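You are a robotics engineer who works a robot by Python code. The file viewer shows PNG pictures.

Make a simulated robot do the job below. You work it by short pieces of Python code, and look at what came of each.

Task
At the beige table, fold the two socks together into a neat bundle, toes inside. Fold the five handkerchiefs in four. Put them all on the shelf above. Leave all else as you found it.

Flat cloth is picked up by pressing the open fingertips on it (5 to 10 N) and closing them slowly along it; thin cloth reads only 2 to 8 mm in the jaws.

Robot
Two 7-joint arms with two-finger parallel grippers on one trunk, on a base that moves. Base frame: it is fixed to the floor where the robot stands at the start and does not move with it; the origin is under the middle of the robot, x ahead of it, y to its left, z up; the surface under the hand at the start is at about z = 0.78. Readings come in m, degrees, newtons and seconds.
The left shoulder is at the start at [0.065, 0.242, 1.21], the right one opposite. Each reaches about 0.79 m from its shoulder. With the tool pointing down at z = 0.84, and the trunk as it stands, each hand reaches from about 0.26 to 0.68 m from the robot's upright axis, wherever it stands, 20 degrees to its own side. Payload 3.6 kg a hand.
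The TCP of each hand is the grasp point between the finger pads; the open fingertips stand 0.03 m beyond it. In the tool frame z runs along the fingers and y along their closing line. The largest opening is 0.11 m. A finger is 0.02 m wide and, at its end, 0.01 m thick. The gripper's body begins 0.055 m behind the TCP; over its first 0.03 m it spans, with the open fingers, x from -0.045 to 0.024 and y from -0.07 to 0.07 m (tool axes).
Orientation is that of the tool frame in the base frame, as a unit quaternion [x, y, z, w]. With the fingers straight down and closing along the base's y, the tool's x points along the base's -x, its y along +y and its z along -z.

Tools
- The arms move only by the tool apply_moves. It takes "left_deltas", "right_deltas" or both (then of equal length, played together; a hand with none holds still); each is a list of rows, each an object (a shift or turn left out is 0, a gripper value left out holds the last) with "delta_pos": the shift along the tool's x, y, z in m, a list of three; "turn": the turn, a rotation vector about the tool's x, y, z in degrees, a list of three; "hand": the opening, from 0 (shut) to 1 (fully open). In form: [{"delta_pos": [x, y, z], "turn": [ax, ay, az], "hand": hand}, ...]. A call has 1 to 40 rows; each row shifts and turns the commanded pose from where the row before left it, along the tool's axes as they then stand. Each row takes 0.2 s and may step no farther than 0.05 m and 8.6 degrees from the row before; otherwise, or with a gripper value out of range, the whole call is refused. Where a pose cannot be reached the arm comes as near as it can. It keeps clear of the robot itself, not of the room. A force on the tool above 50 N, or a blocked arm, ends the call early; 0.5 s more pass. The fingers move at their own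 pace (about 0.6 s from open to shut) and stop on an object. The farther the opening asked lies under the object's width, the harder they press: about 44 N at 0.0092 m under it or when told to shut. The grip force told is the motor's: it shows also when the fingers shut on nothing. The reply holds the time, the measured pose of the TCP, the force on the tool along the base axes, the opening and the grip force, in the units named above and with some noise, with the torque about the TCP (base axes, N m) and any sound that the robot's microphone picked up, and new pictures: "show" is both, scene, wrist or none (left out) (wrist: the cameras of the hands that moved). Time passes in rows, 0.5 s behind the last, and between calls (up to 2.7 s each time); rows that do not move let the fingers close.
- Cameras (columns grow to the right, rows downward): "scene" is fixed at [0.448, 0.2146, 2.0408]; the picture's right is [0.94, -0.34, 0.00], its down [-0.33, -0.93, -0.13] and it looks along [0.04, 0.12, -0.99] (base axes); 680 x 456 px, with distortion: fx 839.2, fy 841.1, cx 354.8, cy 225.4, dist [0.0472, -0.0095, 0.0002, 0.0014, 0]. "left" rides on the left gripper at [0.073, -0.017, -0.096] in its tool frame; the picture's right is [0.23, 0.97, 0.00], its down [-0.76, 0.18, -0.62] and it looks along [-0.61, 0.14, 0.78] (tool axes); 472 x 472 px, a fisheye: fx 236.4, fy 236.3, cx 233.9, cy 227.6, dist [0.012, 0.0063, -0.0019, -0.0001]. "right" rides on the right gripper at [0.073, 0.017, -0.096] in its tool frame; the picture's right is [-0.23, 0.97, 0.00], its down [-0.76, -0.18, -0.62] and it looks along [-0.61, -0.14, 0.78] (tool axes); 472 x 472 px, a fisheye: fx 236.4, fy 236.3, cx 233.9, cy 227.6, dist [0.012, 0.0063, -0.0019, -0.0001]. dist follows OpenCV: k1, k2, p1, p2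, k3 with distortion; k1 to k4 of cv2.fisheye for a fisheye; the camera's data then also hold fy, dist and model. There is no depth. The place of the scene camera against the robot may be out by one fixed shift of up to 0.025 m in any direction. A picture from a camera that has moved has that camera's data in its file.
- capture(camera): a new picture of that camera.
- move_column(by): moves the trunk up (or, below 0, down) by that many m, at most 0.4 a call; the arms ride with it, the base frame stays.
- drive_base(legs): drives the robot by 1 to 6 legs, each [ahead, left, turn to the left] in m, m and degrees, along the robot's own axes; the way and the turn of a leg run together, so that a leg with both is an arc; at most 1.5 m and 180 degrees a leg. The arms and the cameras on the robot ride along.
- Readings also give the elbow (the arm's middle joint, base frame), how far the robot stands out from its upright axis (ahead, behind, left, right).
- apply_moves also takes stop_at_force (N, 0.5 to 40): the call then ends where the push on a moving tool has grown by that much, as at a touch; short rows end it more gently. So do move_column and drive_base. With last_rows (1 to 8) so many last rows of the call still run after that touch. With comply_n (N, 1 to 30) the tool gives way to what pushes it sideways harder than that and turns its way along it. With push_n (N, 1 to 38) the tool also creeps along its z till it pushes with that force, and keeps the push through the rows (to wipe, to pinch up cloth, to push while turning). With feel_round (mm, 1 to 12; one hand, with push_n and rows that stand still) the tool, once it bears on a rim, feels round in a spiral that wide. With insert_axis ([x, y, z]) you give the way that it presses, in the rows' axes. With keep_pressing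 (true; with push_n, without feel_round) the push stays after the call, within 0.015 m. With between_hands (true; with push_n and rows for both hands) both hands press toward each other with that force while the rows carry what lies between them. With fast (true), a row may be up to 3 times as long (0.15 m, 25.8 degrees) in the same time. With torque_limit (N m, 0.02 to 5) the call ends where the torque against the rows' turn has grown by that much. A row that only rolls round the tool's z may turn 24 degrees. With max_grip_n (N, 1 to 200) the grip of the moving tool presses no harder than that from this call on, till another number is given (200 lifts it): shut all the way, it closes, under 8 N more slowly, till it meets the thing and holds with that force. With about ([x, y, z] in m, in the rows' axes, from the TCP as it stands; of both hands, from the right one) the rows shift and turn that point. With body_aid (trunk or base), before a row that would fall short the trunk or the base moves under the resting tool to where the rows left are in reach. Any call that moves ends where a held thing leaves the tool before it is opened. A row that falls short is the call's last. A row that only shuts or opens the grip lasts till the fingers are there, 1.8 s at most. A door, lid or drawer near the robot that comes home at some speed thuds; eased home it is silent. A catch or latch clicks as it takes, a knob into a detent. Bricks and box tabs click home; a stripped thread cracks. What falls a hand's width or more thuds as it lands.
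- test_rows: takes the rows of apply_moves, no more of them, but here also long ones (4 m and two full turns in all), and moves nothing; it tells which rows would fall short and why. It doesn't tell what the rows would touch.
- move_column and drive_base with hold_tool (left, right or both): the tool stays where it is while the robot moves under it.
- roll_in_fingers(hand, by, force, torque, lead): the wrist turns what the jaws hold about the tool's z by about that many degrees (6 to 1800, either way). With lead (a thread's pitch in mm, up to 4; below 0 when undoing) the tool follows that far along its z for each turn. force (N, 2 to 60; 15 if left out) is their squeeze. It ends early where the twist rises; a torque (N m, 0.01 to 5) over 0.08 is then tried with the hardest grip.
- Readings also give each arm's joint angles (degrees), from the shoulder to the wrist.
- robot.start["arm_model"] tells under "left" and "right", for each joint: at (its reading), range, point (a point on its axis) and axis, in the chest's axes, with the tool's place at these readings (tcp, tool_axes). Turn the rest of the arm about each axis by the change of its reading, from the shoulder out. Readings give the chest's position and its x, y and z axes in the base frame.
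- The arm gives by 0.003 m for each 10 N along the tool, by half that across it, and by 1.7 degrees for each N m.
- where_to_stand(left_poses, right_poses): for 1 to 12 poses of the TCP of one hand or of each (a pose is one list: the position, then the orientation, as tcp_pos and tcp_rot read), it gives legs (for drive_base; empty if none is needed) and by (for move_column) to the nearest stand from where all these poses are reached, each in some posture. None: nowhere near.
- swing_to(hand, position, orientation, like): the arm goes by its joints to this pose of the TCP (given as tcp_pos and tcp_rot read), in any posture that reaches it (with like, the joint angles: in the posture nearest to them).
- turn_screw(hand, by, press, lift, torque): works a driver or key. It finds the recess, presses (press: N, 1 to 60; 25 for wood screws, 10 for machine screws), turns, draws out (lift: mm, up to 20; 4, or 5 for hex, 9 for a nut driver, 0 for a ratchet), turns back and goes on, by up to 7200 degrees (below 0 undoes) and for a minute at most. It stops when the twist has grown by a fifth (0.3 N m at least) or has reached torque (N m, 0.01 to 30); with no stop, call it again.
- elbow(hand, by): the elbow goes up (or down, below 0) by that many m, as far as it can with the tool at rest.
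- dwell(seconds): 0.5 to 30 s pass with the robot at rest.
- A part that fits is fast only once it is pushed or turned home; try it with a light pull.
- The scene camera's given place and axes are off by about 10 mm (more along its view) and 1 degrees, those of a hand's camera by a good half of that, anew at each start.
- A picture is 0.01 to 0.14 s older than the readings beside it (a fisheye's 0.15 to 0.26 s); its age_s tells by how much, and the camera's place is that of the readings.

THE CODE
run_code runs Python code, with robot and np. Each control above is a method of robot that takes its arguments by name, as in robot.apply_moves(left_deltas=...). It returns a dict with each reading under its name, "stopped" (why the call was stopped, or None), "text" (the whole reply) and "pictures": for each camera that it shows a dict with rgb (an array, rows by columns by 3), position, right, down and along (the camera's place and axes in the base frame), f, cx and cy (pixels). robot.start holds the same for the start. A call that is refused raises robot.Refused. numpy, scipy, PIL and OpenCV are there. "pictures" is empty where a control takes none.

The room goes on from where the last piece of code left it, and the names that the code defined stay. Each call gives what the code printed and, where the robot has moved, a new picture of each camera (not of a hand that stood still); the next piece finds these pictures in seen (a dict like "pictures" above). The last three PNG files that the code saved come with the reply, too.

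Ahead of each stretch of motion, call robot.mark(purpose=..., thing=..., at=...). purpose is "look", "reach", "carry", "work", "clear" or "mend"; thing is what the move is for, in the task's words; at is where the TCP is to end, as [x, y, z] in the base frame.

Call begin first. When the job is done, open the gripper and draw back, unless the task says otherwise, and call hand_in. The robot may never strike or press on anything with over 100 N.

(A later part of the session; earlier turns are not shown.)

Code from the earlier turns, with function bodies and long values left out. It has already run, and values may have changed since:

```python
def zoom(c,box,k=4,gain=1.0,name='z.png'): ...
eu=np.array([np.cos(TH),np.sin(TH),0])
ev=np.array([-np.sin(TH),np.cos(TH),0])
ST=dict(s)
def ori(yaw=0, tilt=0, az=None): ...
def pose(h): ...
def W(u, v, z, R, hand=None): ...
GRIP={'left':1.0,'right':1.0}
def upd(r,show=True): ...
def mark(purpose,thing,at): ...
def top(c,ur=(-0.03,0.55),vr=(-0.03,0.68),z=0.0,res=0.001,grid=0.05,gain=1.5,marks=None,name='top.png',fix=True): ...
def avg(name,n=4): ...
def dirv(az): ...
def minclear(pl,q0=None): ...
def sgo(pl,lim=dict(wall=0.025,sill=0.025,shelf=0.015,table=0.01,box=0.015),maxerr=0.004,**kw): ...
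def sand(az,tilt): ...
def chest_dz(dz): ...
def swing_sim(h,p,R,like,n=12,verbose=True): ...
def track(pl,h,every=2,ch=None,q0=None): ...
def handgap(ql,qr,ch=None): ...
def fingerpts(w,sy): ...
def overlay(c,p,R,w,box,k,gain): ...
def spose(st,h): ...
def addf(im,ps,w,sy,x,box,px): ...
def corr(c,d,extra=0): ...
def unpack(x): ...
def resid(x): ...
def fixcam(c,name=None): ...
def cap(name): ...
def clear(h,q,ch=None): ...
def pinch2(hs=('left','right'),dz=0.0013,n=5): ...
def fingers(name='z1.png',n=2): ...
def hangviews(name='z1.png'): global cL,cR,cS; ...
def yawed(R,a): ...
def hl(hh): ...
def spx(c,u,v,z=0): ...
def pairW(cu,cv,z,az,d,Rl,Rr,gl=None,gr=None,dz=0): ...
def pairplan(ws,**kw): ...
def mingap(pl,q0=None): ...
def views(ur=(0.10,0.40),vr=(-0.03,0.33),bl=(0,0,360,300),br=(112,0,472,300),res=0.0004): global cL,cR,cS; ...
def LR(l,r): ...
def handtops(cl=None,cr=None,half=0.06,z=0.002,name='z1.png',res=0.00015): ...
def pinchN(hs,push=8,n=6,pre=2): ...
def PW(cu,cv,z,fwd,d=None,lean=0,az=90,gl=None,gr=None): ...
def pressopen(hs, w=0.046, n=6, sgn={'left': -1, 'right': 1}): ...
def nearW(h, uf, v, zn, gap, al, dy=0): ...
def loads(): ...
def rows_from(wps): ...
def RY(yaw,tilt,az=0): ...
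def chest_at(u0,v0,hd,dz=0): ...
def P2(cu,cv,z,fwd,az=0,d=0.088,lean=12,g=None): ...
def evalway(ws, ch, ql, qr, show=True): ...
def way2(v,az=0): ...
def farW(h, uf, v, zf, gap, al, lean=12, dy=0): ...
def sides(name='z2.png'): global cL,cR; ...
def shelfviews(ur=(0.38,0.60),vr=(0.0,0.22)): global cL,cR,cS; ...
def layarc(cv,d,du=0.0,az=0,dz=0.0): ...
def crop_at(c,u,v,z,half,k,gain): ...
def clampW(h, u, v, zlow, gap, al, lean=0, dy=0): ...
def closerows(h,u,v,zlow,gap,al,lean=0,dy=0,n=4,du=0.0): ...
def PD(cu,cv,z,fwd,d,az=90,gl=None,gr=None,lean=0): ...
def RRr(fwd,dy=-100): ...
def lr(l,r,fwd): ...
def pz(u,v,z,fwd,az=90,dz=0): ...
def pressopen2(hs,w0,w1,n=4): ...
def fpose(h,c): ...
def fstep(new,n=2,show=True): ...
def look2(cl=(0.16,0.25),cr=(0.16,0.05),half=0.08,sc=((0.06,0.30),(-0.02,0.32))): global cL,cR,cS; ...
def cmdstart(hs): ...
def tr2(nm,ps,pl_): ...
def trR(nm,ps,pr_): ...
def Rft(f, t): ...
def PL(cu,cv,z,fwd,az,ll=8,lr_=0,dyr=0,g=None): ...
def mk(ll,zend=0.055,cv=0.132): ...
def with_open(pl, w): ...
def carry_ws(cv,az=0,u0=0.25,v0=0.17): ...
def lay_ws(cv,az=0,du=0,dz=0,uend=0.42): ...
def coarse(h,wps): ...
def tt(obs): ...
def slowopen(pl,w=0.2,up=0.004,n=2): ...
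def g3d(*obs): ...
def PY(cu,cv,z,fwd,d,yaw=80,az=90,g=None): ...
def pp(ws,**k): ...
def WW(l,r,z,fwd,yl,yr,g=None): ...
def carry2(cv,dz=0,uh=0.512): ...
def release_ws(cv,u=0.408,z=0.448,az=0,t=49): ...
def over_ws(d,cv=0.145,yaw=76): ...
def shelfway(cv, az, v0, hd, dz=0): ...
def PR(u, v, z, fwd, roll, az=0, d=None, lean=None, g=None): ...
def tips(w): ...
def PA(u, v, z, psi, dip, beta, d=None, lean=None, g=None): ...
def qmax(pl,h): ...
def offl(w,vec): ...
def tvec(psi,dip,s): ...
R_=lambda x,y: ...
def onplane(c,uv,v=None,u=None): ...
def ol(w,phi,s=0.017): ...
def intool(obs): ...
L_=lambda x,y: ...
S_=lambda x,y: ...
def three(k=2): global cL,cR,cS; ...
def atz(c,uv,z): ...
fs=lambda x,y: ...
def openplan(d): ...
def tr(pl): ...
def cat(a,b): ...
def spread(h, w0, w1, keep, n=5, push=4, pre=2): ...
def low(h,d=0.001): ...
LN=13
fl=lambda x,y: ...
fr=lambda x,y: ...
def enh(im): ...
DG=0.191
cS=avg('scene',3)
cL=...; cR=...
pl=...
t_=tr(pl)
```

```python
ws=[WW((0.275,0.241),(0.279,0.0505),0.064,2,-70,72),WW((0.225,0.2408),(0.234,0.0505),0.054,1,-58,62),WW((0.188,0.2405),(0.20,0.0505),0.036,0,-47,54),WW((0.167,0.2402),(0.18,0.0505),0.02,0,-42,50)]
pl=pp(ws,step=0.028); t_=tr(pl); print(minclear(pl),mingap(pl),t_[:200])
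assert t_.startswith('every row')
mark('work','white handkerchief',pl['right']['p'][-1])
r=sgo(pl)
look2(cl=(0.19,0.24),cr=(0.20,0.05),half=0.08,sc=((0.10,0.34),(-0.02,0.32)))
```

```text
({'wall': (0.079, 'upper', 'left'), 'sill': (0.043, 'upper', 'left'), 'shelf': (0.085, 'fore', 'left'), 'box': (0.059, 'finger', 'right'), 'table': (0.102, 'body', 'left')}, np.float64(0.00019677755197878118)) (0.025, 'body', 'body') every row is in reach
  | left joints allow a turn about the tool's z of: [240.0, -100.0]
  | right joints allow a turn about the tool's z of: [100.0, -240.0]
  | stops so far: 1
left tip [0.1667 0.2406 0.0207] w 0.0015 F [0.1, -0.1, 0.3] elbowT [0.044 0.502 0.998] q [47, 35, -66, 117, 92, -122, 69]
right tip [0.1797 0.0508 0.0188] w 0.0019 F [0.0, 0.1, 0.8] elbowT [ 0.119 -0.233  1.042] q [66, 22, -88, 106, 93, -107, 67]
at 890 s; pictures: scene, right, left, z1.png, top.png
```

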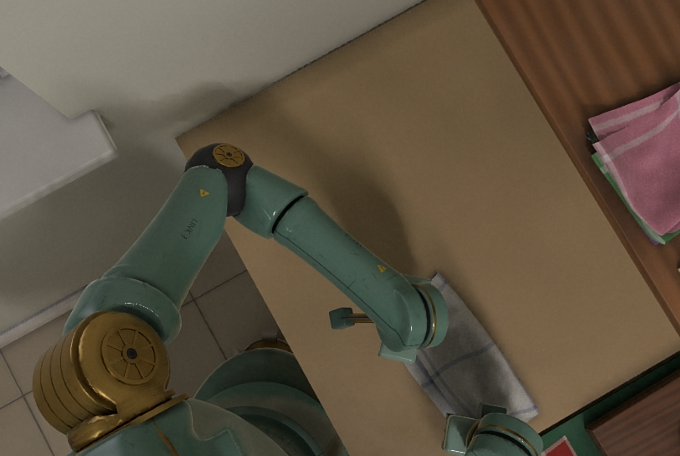

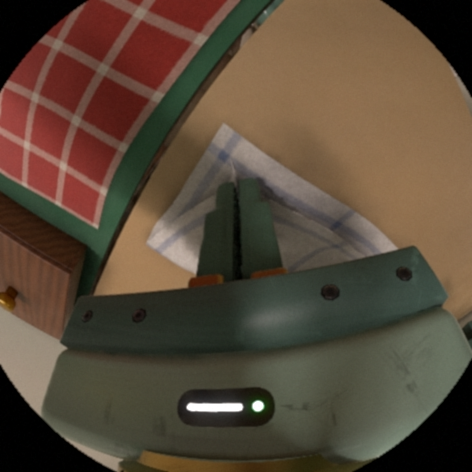

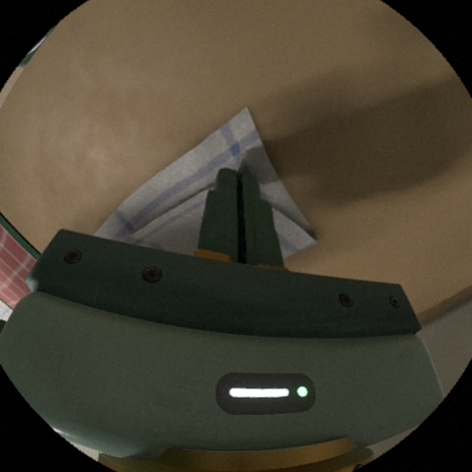

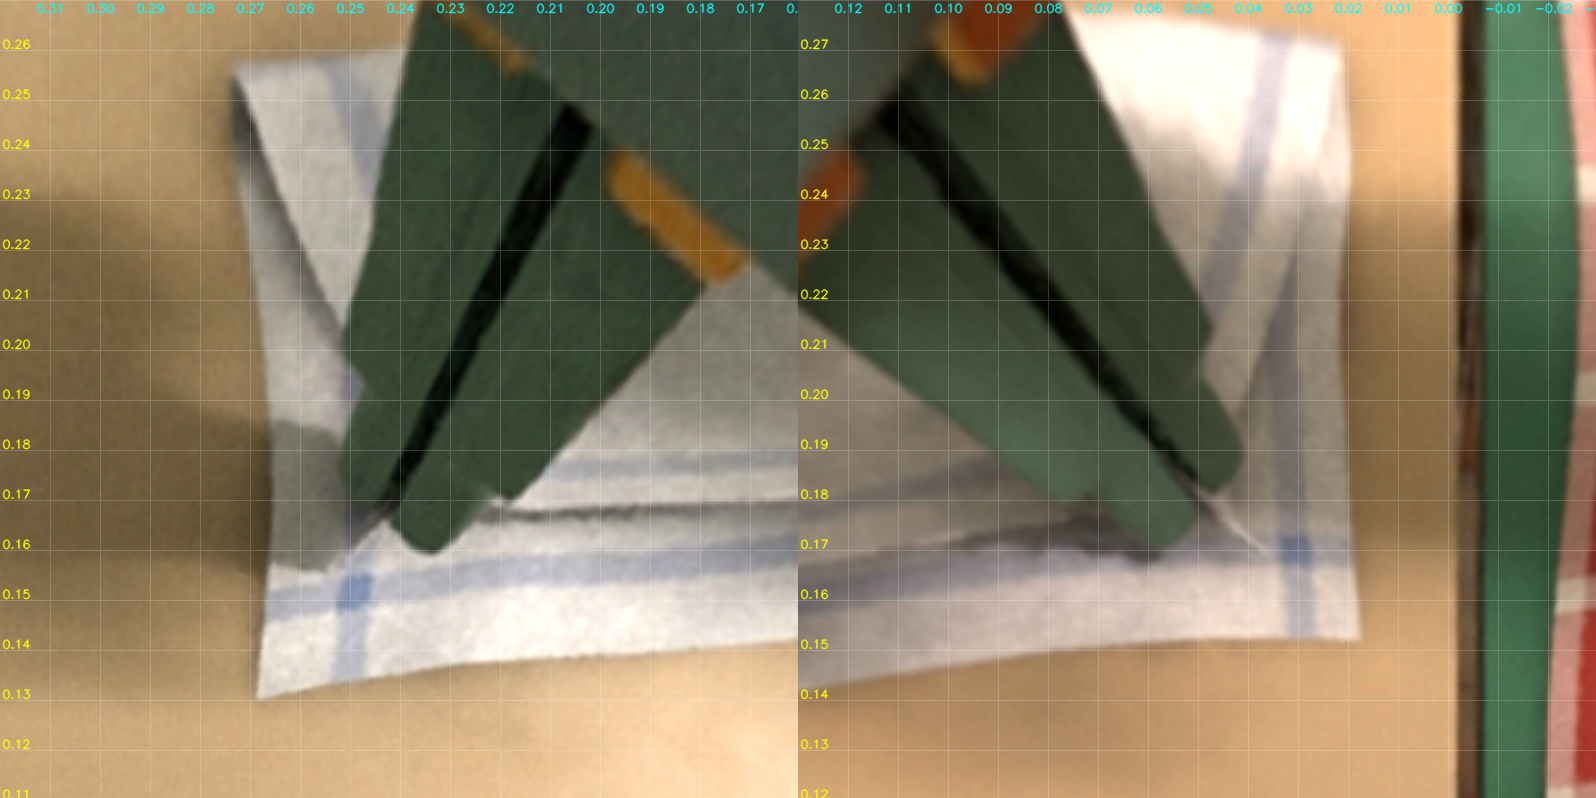

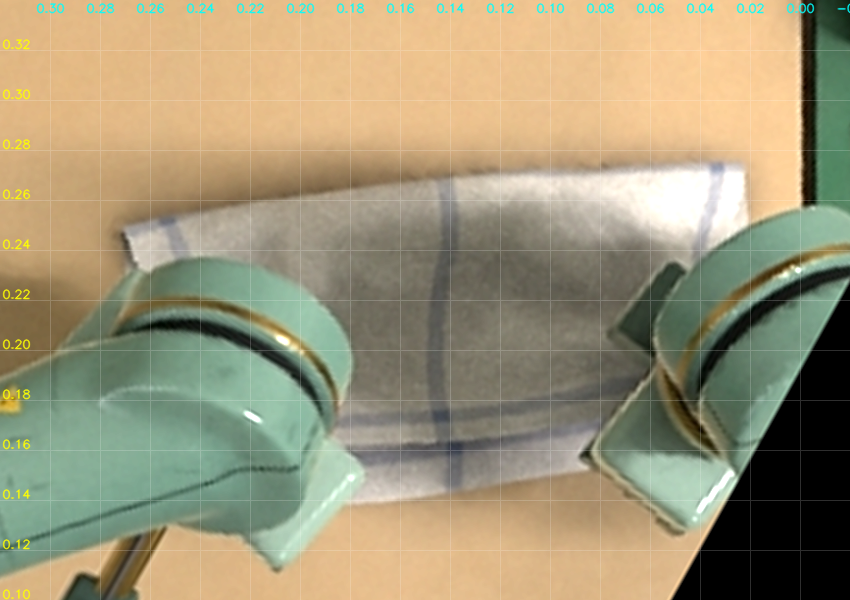

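```python
pl=pp([(W(0.1495,0.239,0.0046,ori(-40,0)),W(0.1665,0.0495,0.0034,ori(50,0)))],step=0.011); print(minclear(pl),mingap(pl))
mark('work','white handkerchief',pl['right']['p'][-1])
r=sgo(pl,lim=dict(wall=0.025,sill=0.02,shelf=0.015,table=0.01,box=0.015))
sides()
```

```text
({'wall': (0.077, 'upper', 'left'), 'sill': (0.033, 'upper', 'left'), 'shelf': (0.196, 'fore', 'right'), 'box': (0.093, 'body', 'right'), 'table': (0.085, 'body', 'right')}, np.float64(0.00012950238630888894)) (0.024, 'body', 'body')
  | left joints allow a turn about the tool's z of: [240.0, -100.0]
  | right joints allow a turn about the tool's z of: [100.0, -240.0]
  | stops so far: 1
left tip [0.1488 0.2397 0.0046] w 0.0015 F [0.4, 0.1, -0.2] elbowT [0.032 0.504 0.989] q [44, 36, -68, 118, 88, -120, 71]
right tip [0.1668 0.0488 0.004 ] w 0.0019 F [0.2, 0.4, 0.7] elbowT [ 0.114 -0.234  1.034] q [64, 23, -89, 106, 91, -106, 68]
at 891 s; pictures: scene, right, left, z2.png
```

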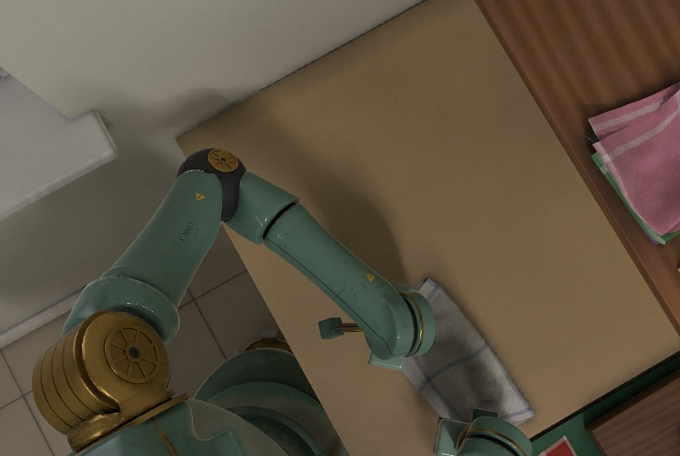

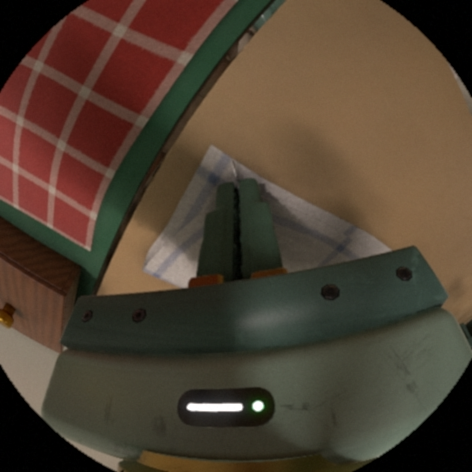

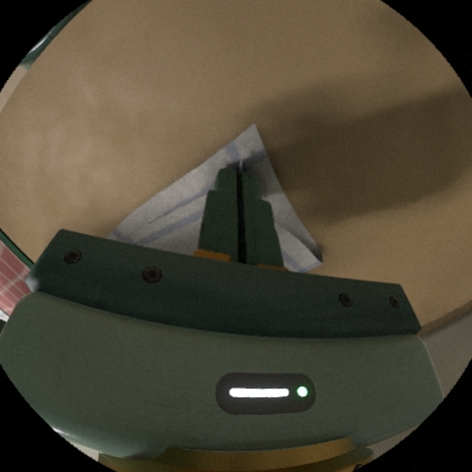

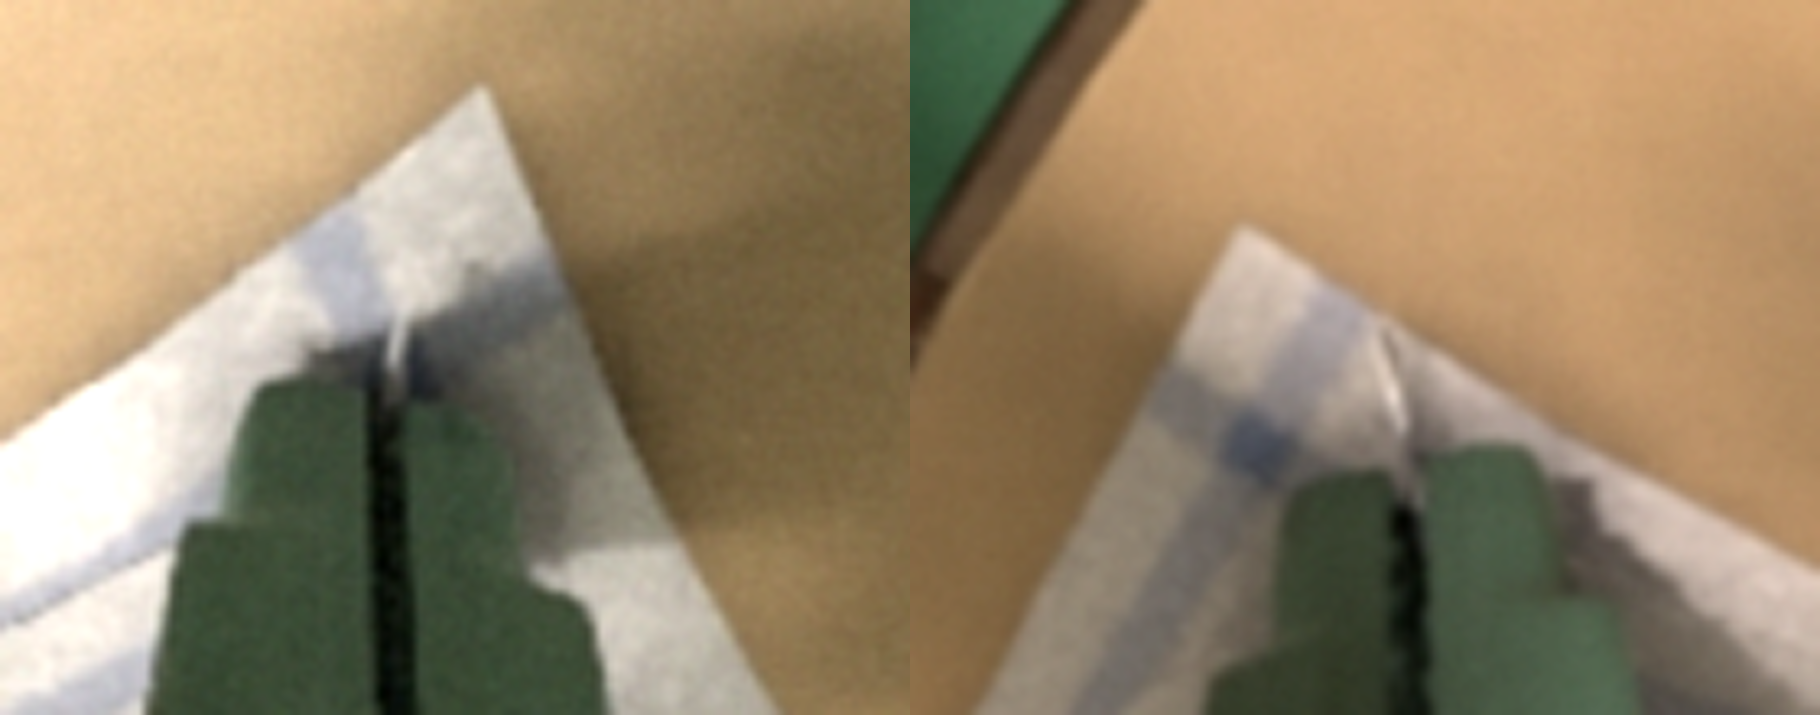

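```python
look2(cl=(0.17,0.24),cr=(0.19,0.05),half=0.08,sc=((0.10,0.34),(-0.02,0.32)))
```

```text
at 891 s; pictures: z1.png, top.png
```

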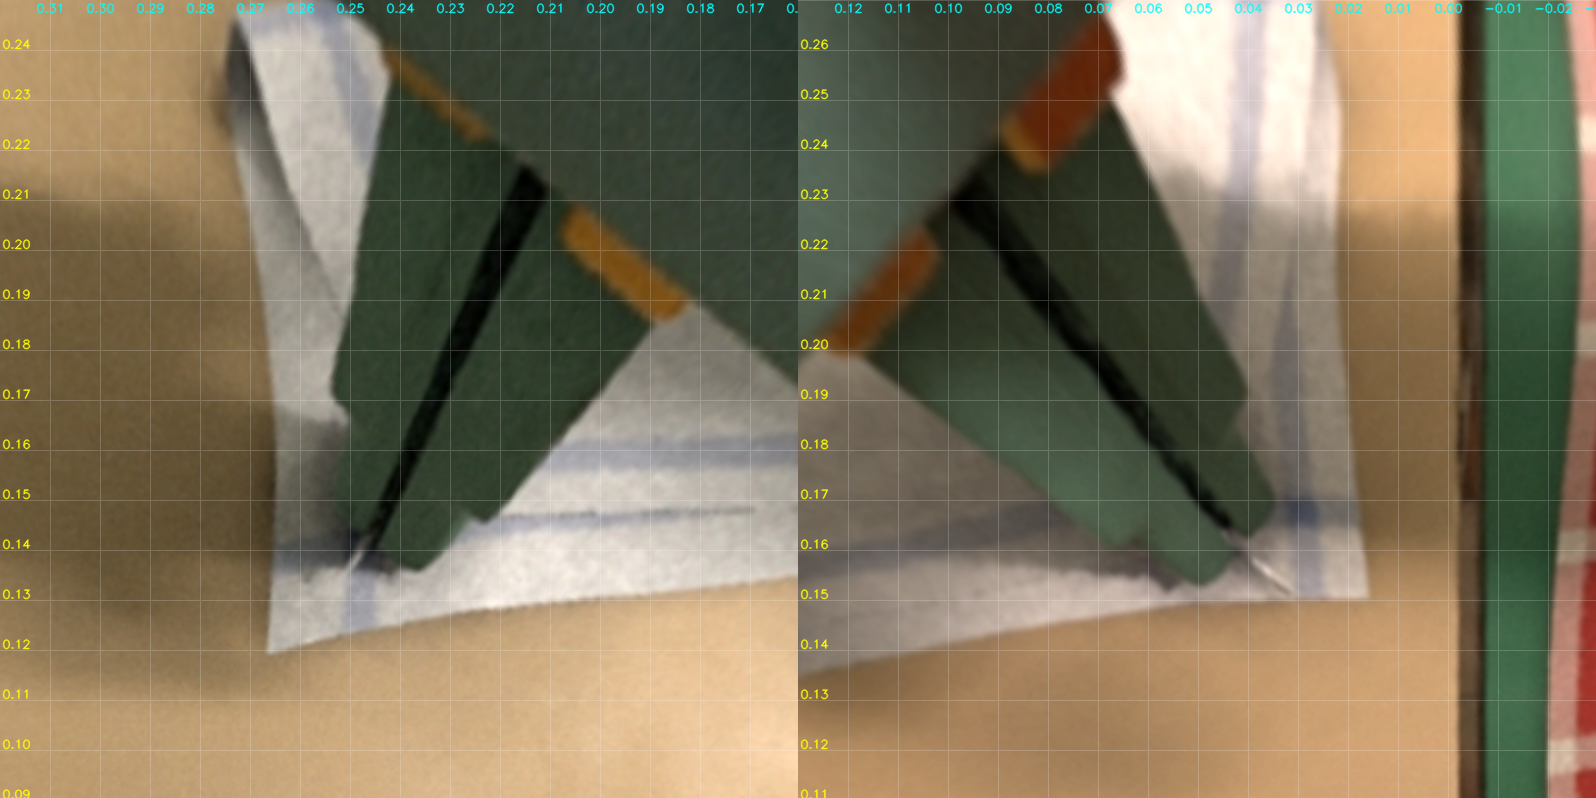

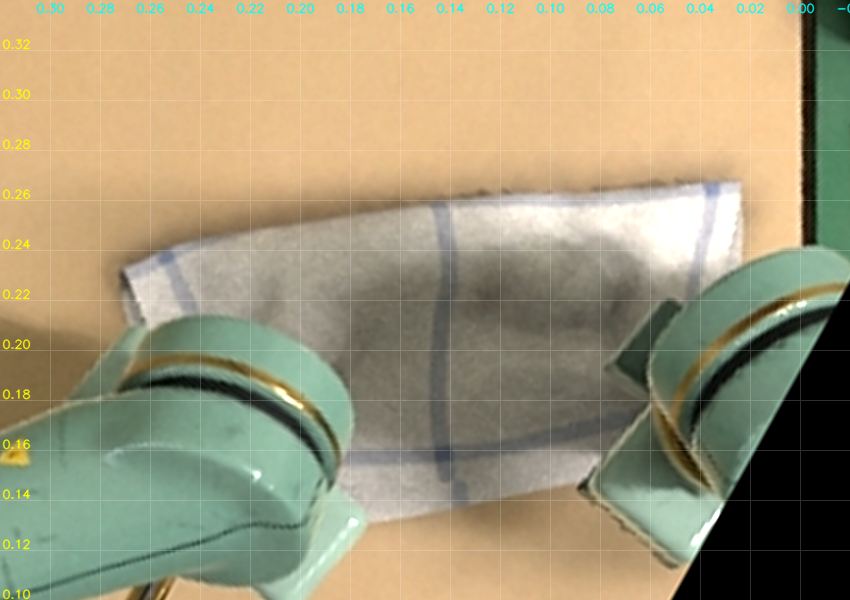

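```python
n=6; kw={}
for h,d in (('left',(-0.0135,0.0095)),('right',(-0.002,-0.0125))):
    R=pose(h)[1]; s=R.T@((d[0]*eu+d[1]*ev)/n)
    kw[h+'_deltas']=[{'delta_pos':[0,0,0.001]} for _ in range(2)]+[{'delta_pos':[float(s[0]),float(s[1]),0],'hand':float(0.033/0.11*(i+1)/n)} for i in range(n)]+[{'delta_pos':[0,0,0]}]
mark('work','white handkerchief',pose('right')[0])
r=upd(robot.apply_moves(**kw,push_n=3)); GRIP['left']=GRIP['right']=0.3
look2(cl=(0.17,0.24),cr=(0.19,0.05),half=0.08,sc=((0.08,0.32),(-0.02,0.32)))
```

```text
| left joints allow a turn about the tool's z of: [240.0, -100.0]
  | right joints allow a turn about the tool's z of: [100.0, -240.0]
  | stops so far: 1
left tip [0.1361 0.2491 0.0029] w 0.0329 F [0.8, -0.6, 2.5] elbowT [0.022 0.516 0.99 ] q [42, 38, -68, 121, 87, -119, 71]
right tip [0.165  0.037  0.0015] w 0.0327 F [-0.3, 1.2, 2.0] elbowT [ 0.108 -0.246  1.033] q [64, 25, -89, 108, 90, -105, 67]
at 893 s; pictures: scene, right, left, z1.png, top.png
```

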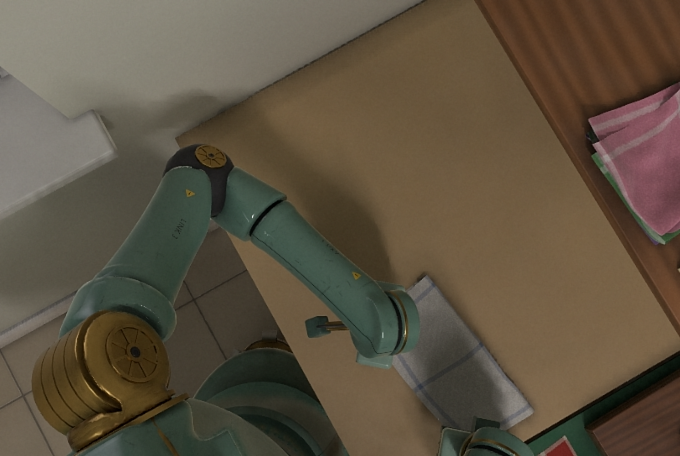

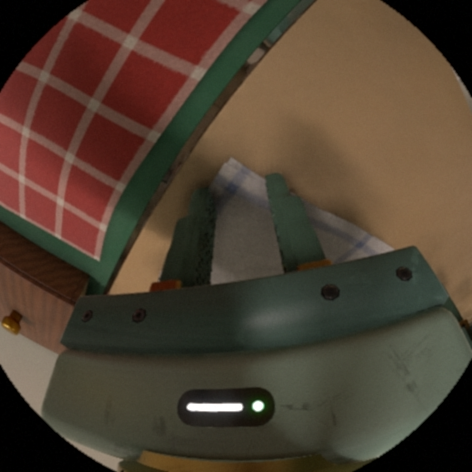

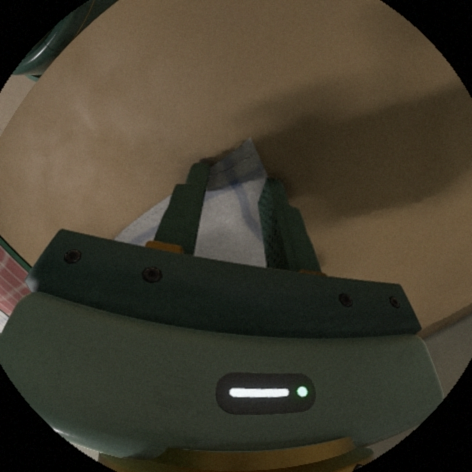

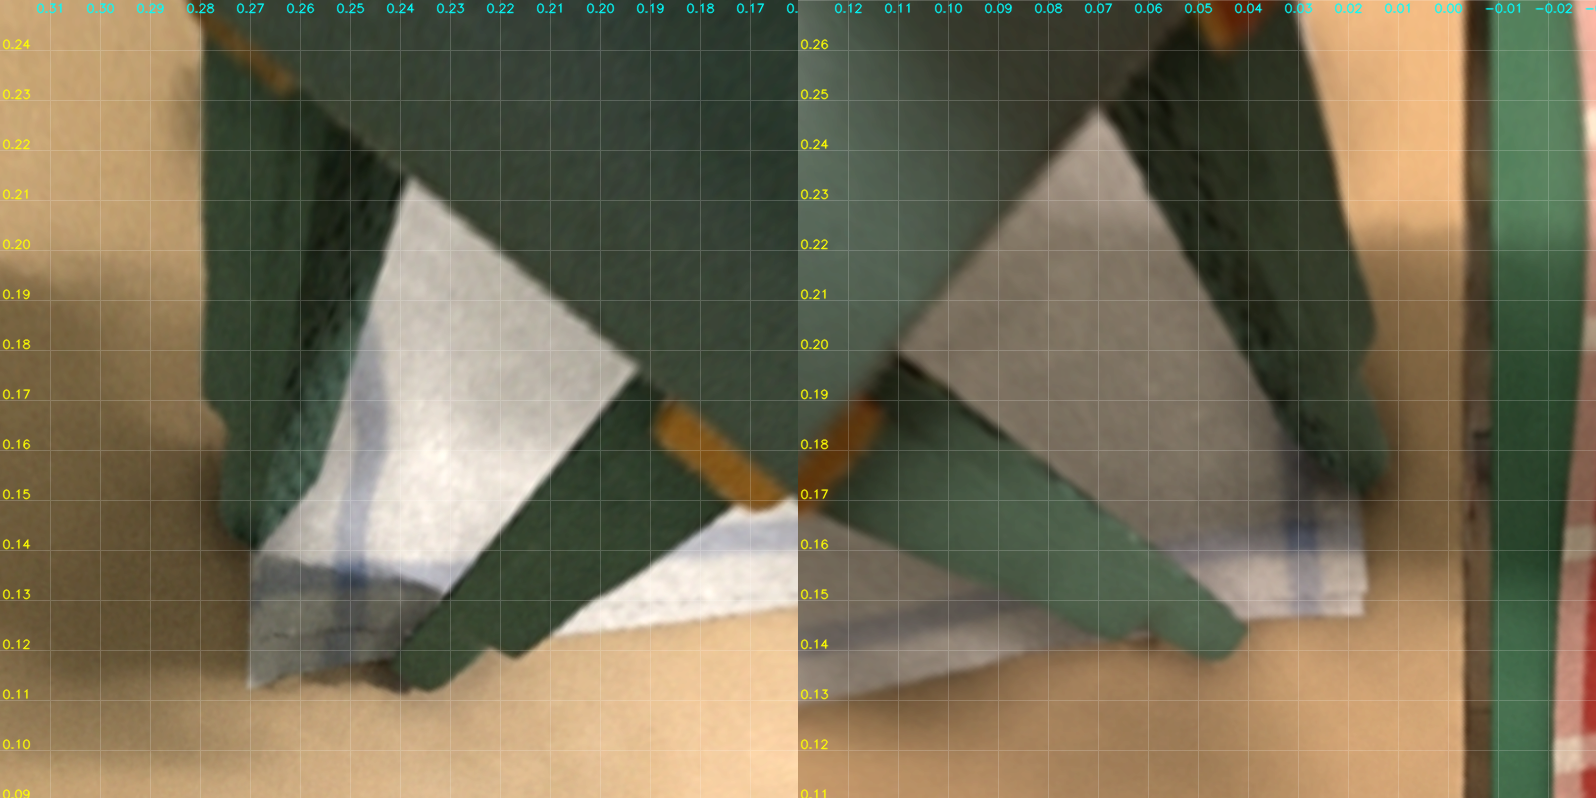

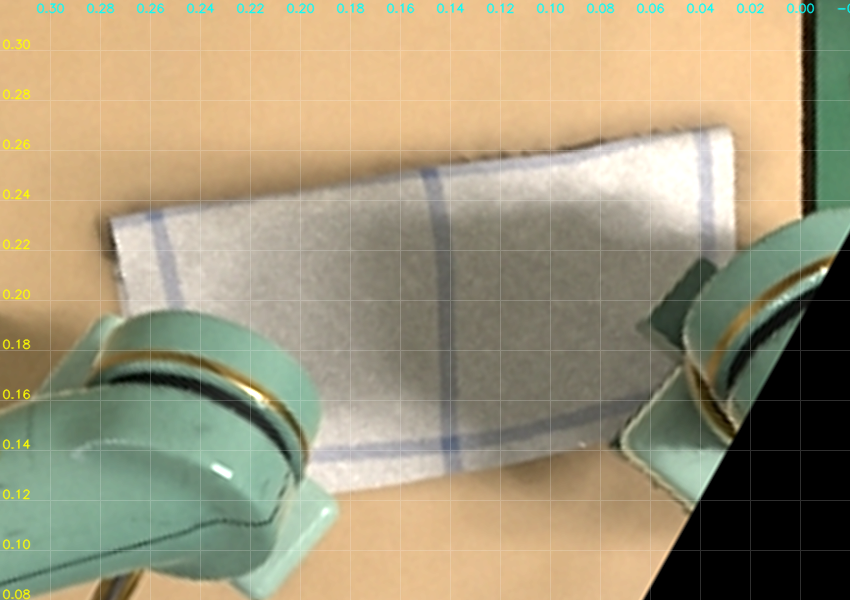

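```python
C2=np.array([0.1955,0.1452]); AZ=94.5; D2=0.084; g6=0.054/0.11
st={'left':low('left',0.0007),'right':low('right',0.0006)}
ws=[(W(0.136,0.249,0.022,ori(-40,0),0.3),W(0.165,0.037,0.022,ori(50,0),0.3)),(W(0.135,0.225,0.05,ori(-36,6),0.36),W(0.21,0.05,0.055,ori(98,7),0.36)),P2(0.198,0.138,0.05,0,62,d=0.13,lean=13,g=g6),P2(*C2,0.026,0,AZ,d=D2,lean=LN,g=g6)]
pl=pp(ws,step=0.03,astep=8,start=st); t_=tr(pl); print(minclear(pl),mingap(pl),len(pl['left']['rows']),t_[:400])
track(pl,'left',every=6); track(pl,'right',every=6)
```

```text
({'wall': (0.061, 'upper', 'left'), 'sill': (0.017, 'upper', 'left'), 'shelf': (0.102, 'fore', 'right'), 'box': (0.088, 'body', 'right'), 'table': (0.083, 'body', 'right')}, np.float64(0.00015094012147412624)) (0.035, 'body', 'body') 24 every row is in reach
0 [  42.   38.  -67.  121.   86. -119.   71.] [0.021 0.515 0.99 ] 0.017 0.065 0.0
6 [  47.   39.  -68.  127.   93. -123.   81.] [0.037 0.518 1.006] 0.027 0.062 0.0
12 [  46.   36.  -68.  129.   86. -122.   87.] [0.037 0.504 0.993] 0.037 0.076 0.0001
18 [  45.   29.  -70.  128.   80. -124.   97.] [0.045 0.469 0.977] 0.068 0.111 0.0
24 [  44.   18.  -73.  117.   78. -134.  133.] [0.051 0.416 0.958] 0.115 0.164 0.0
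0 [  63.   25.  -89.  108.   89. -105.   67.] [ 0.108 -0.246  1.033] 0.497 0.534 0.0
6 [  68.   27.  -84.  110.   96. -107.   44.] [ 0.118 -0.254  1.054] 0.51 0.551 0.0
12 [  67.   22.  -77.   97.  101. -105.  -10.] [ 0.123 -0.233  1.049] 0.551 0.534 0.0
18 [  68.    8.  -74.   75.  108. -112.  -53.] [ 0.14  -0.158  1.05 ] 0.506 0.469 0.0
24 [  66.   -4.  -76.   62.  106. -117.  -82.] [ 0.132 -0.091  1.044] 0.442 0.421 0.0001
at 893 s; pictures: scene
```

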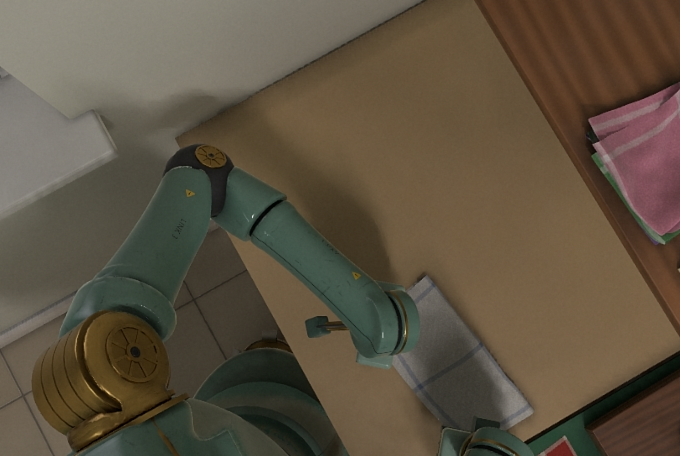

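```python
mark('reach','white handkerchief',pl['left']['p'][-1])
r=sgo(pl,lim=dict(wall=0.025,sill=0.015,shelf=0.015,table=0.01,box=0.015))
cL=avg('left',3); cR=avg('right',3); mk=[C2+dirv(90+AZ)*D2/2,C2-dirv(90+AZ)*D2/2]
a=top(cL,(0.09,0.29),(-0.0,0.30),res=0.0003,grid=0.02,gain=2.0,name='zl.png',fix=False,marks=mk)
b=top(cR,(0.09,0.29),(-0.0,0.30),res=0.0003,grid=0.02,gain=1.6,name='zr.png',fix=False,marks=mk)
```

```text
| left joints allow a turn about the tool's z of: [310.0, -70.0]
  | right joints allow a turn about the tool's z of: [290.0, -90.0]
  | stops so far: 1
left tip [0.1537 0.1418 0.0251] w 0.0549 F [-0.3, 0.1, 0.4] elbowT [0.054 0.417 0.961] q [45, 19, -74, 117, 79, -133, 134]
right tip [0.2378 0.1485 0.0245] w 0.0527 F [0.0, 0.2, 0.6] elbowT [ 0.132 -0.089  1.045] q [66, -4, -76, 62, 106, -118, -82]
at 899 s; pictures: scene, right, left, zl.png, zr.png
```

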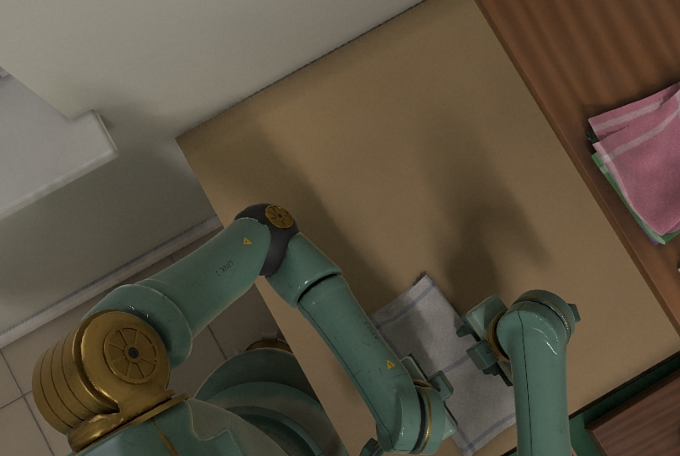

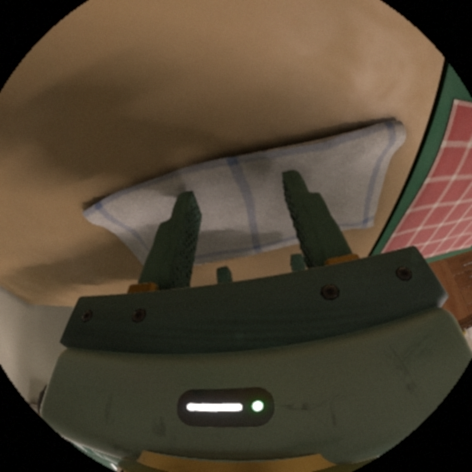

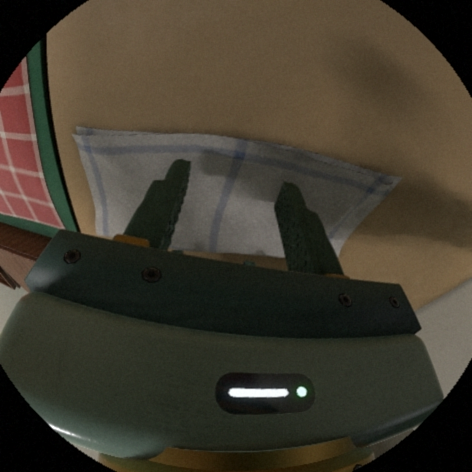

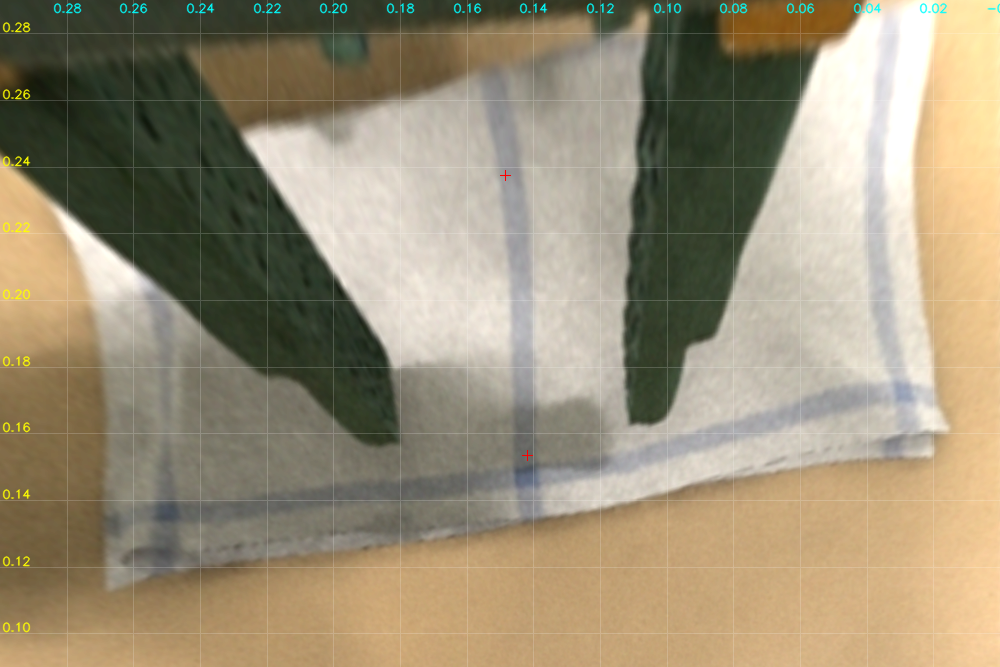

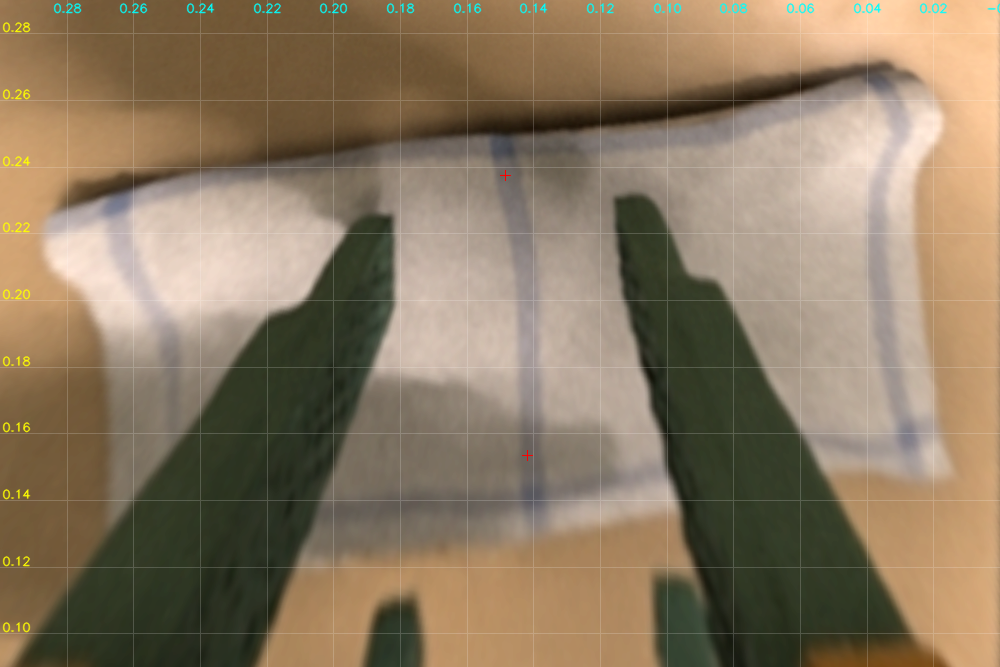

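```python
C2=np.array([0.1985,0.1457]); AZ=95; D2=0.0795
pl=pp([P2(*C2,0.0052,0,AZ,d=D2,lean=LN,g=g6)],step=0.012); print(minclear(pl),mingap(pl))
mark('reach','white handkerchief',pl['left']['p'][-1])
r=sgo(pl)
r=pinchN(['left','right'],push=8,n=7)
cL=avg('left',3); cR=avg('right',3)
zoom(cL,(60,70,420,270),3.2,2.0,'zl.png'); zoom(cR,(60,70,420,270),3.2,1.7,'zr.png')
```

```text
({'wall': (0.163, 'upper', 'left'), 'sill': (0.113, 'upper', 'left'), 'shelf': (0.13, 'fore', 'right'), 'box': (0.11, 'body', 'right'), 'table': (0.082, 'body', 'left')}, np.float64(0.00013168896405653526)) (0.03, 'body', 'body')
  | left joints allow a turn about the tool's z of: [310.0, -80.0]
  | right joints allow a turn about the tool's z of: [290.0, -80.0]
  | stops so far: 1
left tip [0.1589 0.1425 0.0057] w 0.0519 F [0.1, -0.1, 0.7] elbowT [0.048 0.417 0.956] q [43, 19, -74, 114, 73, -128, 129]
right tip [0.2383 0.1488 0.0054] w 0.0527 F [-0.1, 0.1, 1.0] elbowT [ 0.126 -0.086  1.036] q [65, -5, -76, 59, 102, -114, -86]
left pinch: w 0.0027 grip 14.6 tip [0.1601 0.1415 0.0048] F [0.6, -1.4, 9.0] None
right pinch: w 0.0089 grip 8.5 tip [0.2365 0.1491 0.0028] F [-0.3, -0.5, 6.1] None
took 8.3
at 908 s; pictures: scene, right, left, zl.png, zr.png
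```

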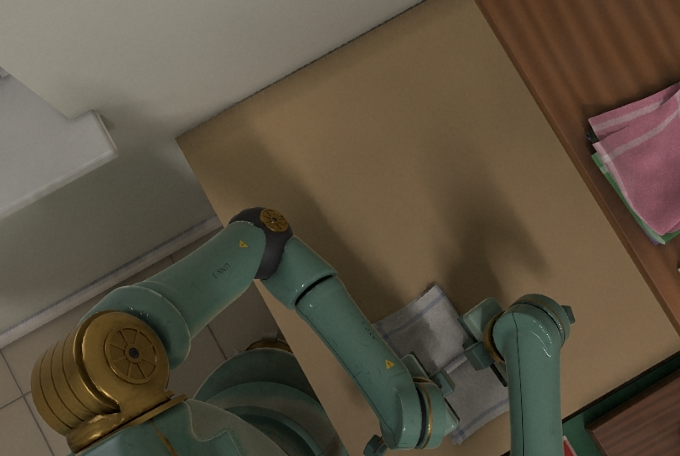

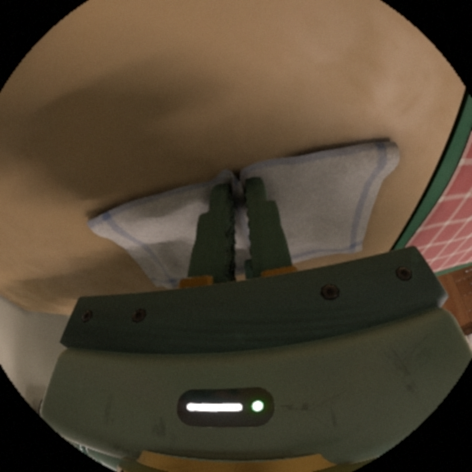

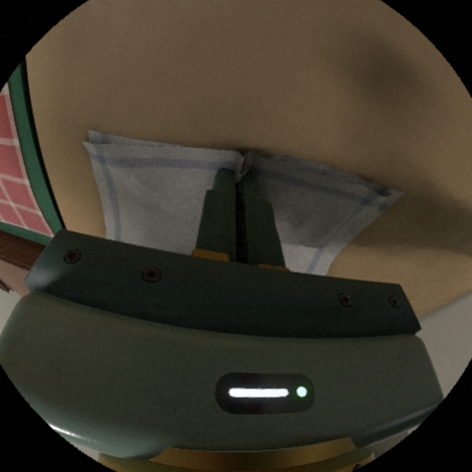

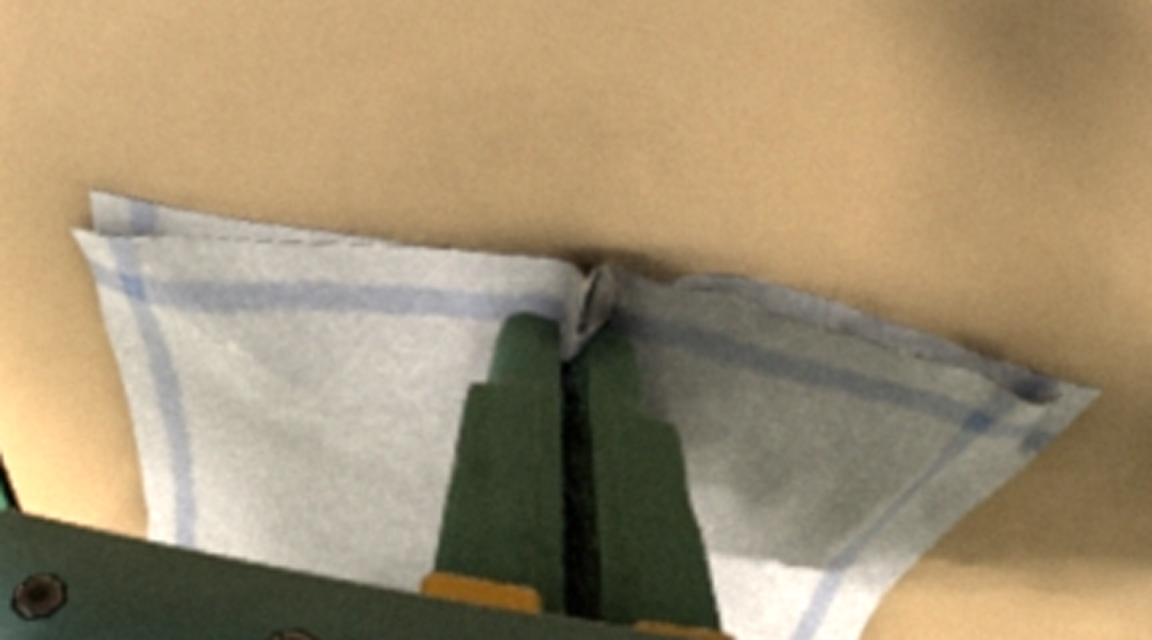

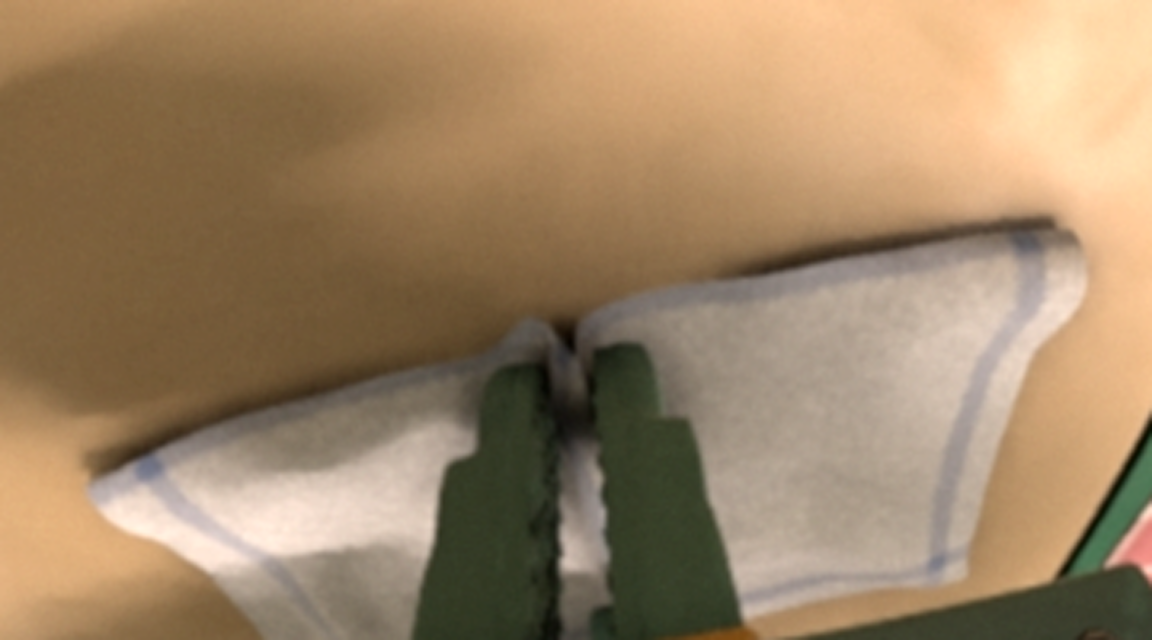

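```python
st={'left':low('left',0.0026),'right':low('right',0.0018)}
D2=0.078
pl=pp([P2(*C2,0.045,0,AZ,d=D2,lean=LN)],step=0.018,start=st); print(minclear(pl),mingap(pl))
for h in pl: pl[h]['rows']=[{'delta_pos':[0,0,0],'turn':[0,0,0],'hand':0.0}]+pl[h]['rows']
mark('work','white handkerchief',pl['left']['p'][-1])
r=sgo(pl); print(ST['left_grasp_force'],ST['right_grasp_force'])
cL=avg('left',3); cR=avg('right',3)
zoom(cL,(60,70,420,270),3.2,2.0,'zl.png'); zoom(cR,(60,70,420,270),3.2,1.7,'zr.png')
```

```text
({'wall': (0.163, 'upper', 'left'), 'sill': (0.113, 'upper', 'left'), 'shelf': (0.112, 'fore', 'right'), 'box': (0.108, 'body', 'right'), 'table': (0.078, 'body', 'right')}, np.float64(0.00011637676769006356)) (0.027, 'body', 'body')
  | left joints allow a turn about the tool's z of: [310.0, -60.0]
  | right joints allow a turn about the tool's z of: [280.0, -100.0]
  | stops so far: 1
left tip [0.1596 0.1438 0.0447] w 0.0027 F [2.3, 0.6, 0.1] elbowT [0.065 0.417 0.97 ] q [47, 19, -73, 119, 84, -137, 137]
right tip [0.2371 0.1487 0.0435] w 0.0024 F [-2.0, -0.1, 0.5] elbowT [ 0.137 -0.094  1.052] q [68, -3, -75, 64, 109, -120, -79]
13.9 32.0
at 910 s; pictures: scene, right, left, zl.png, zr.png
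```

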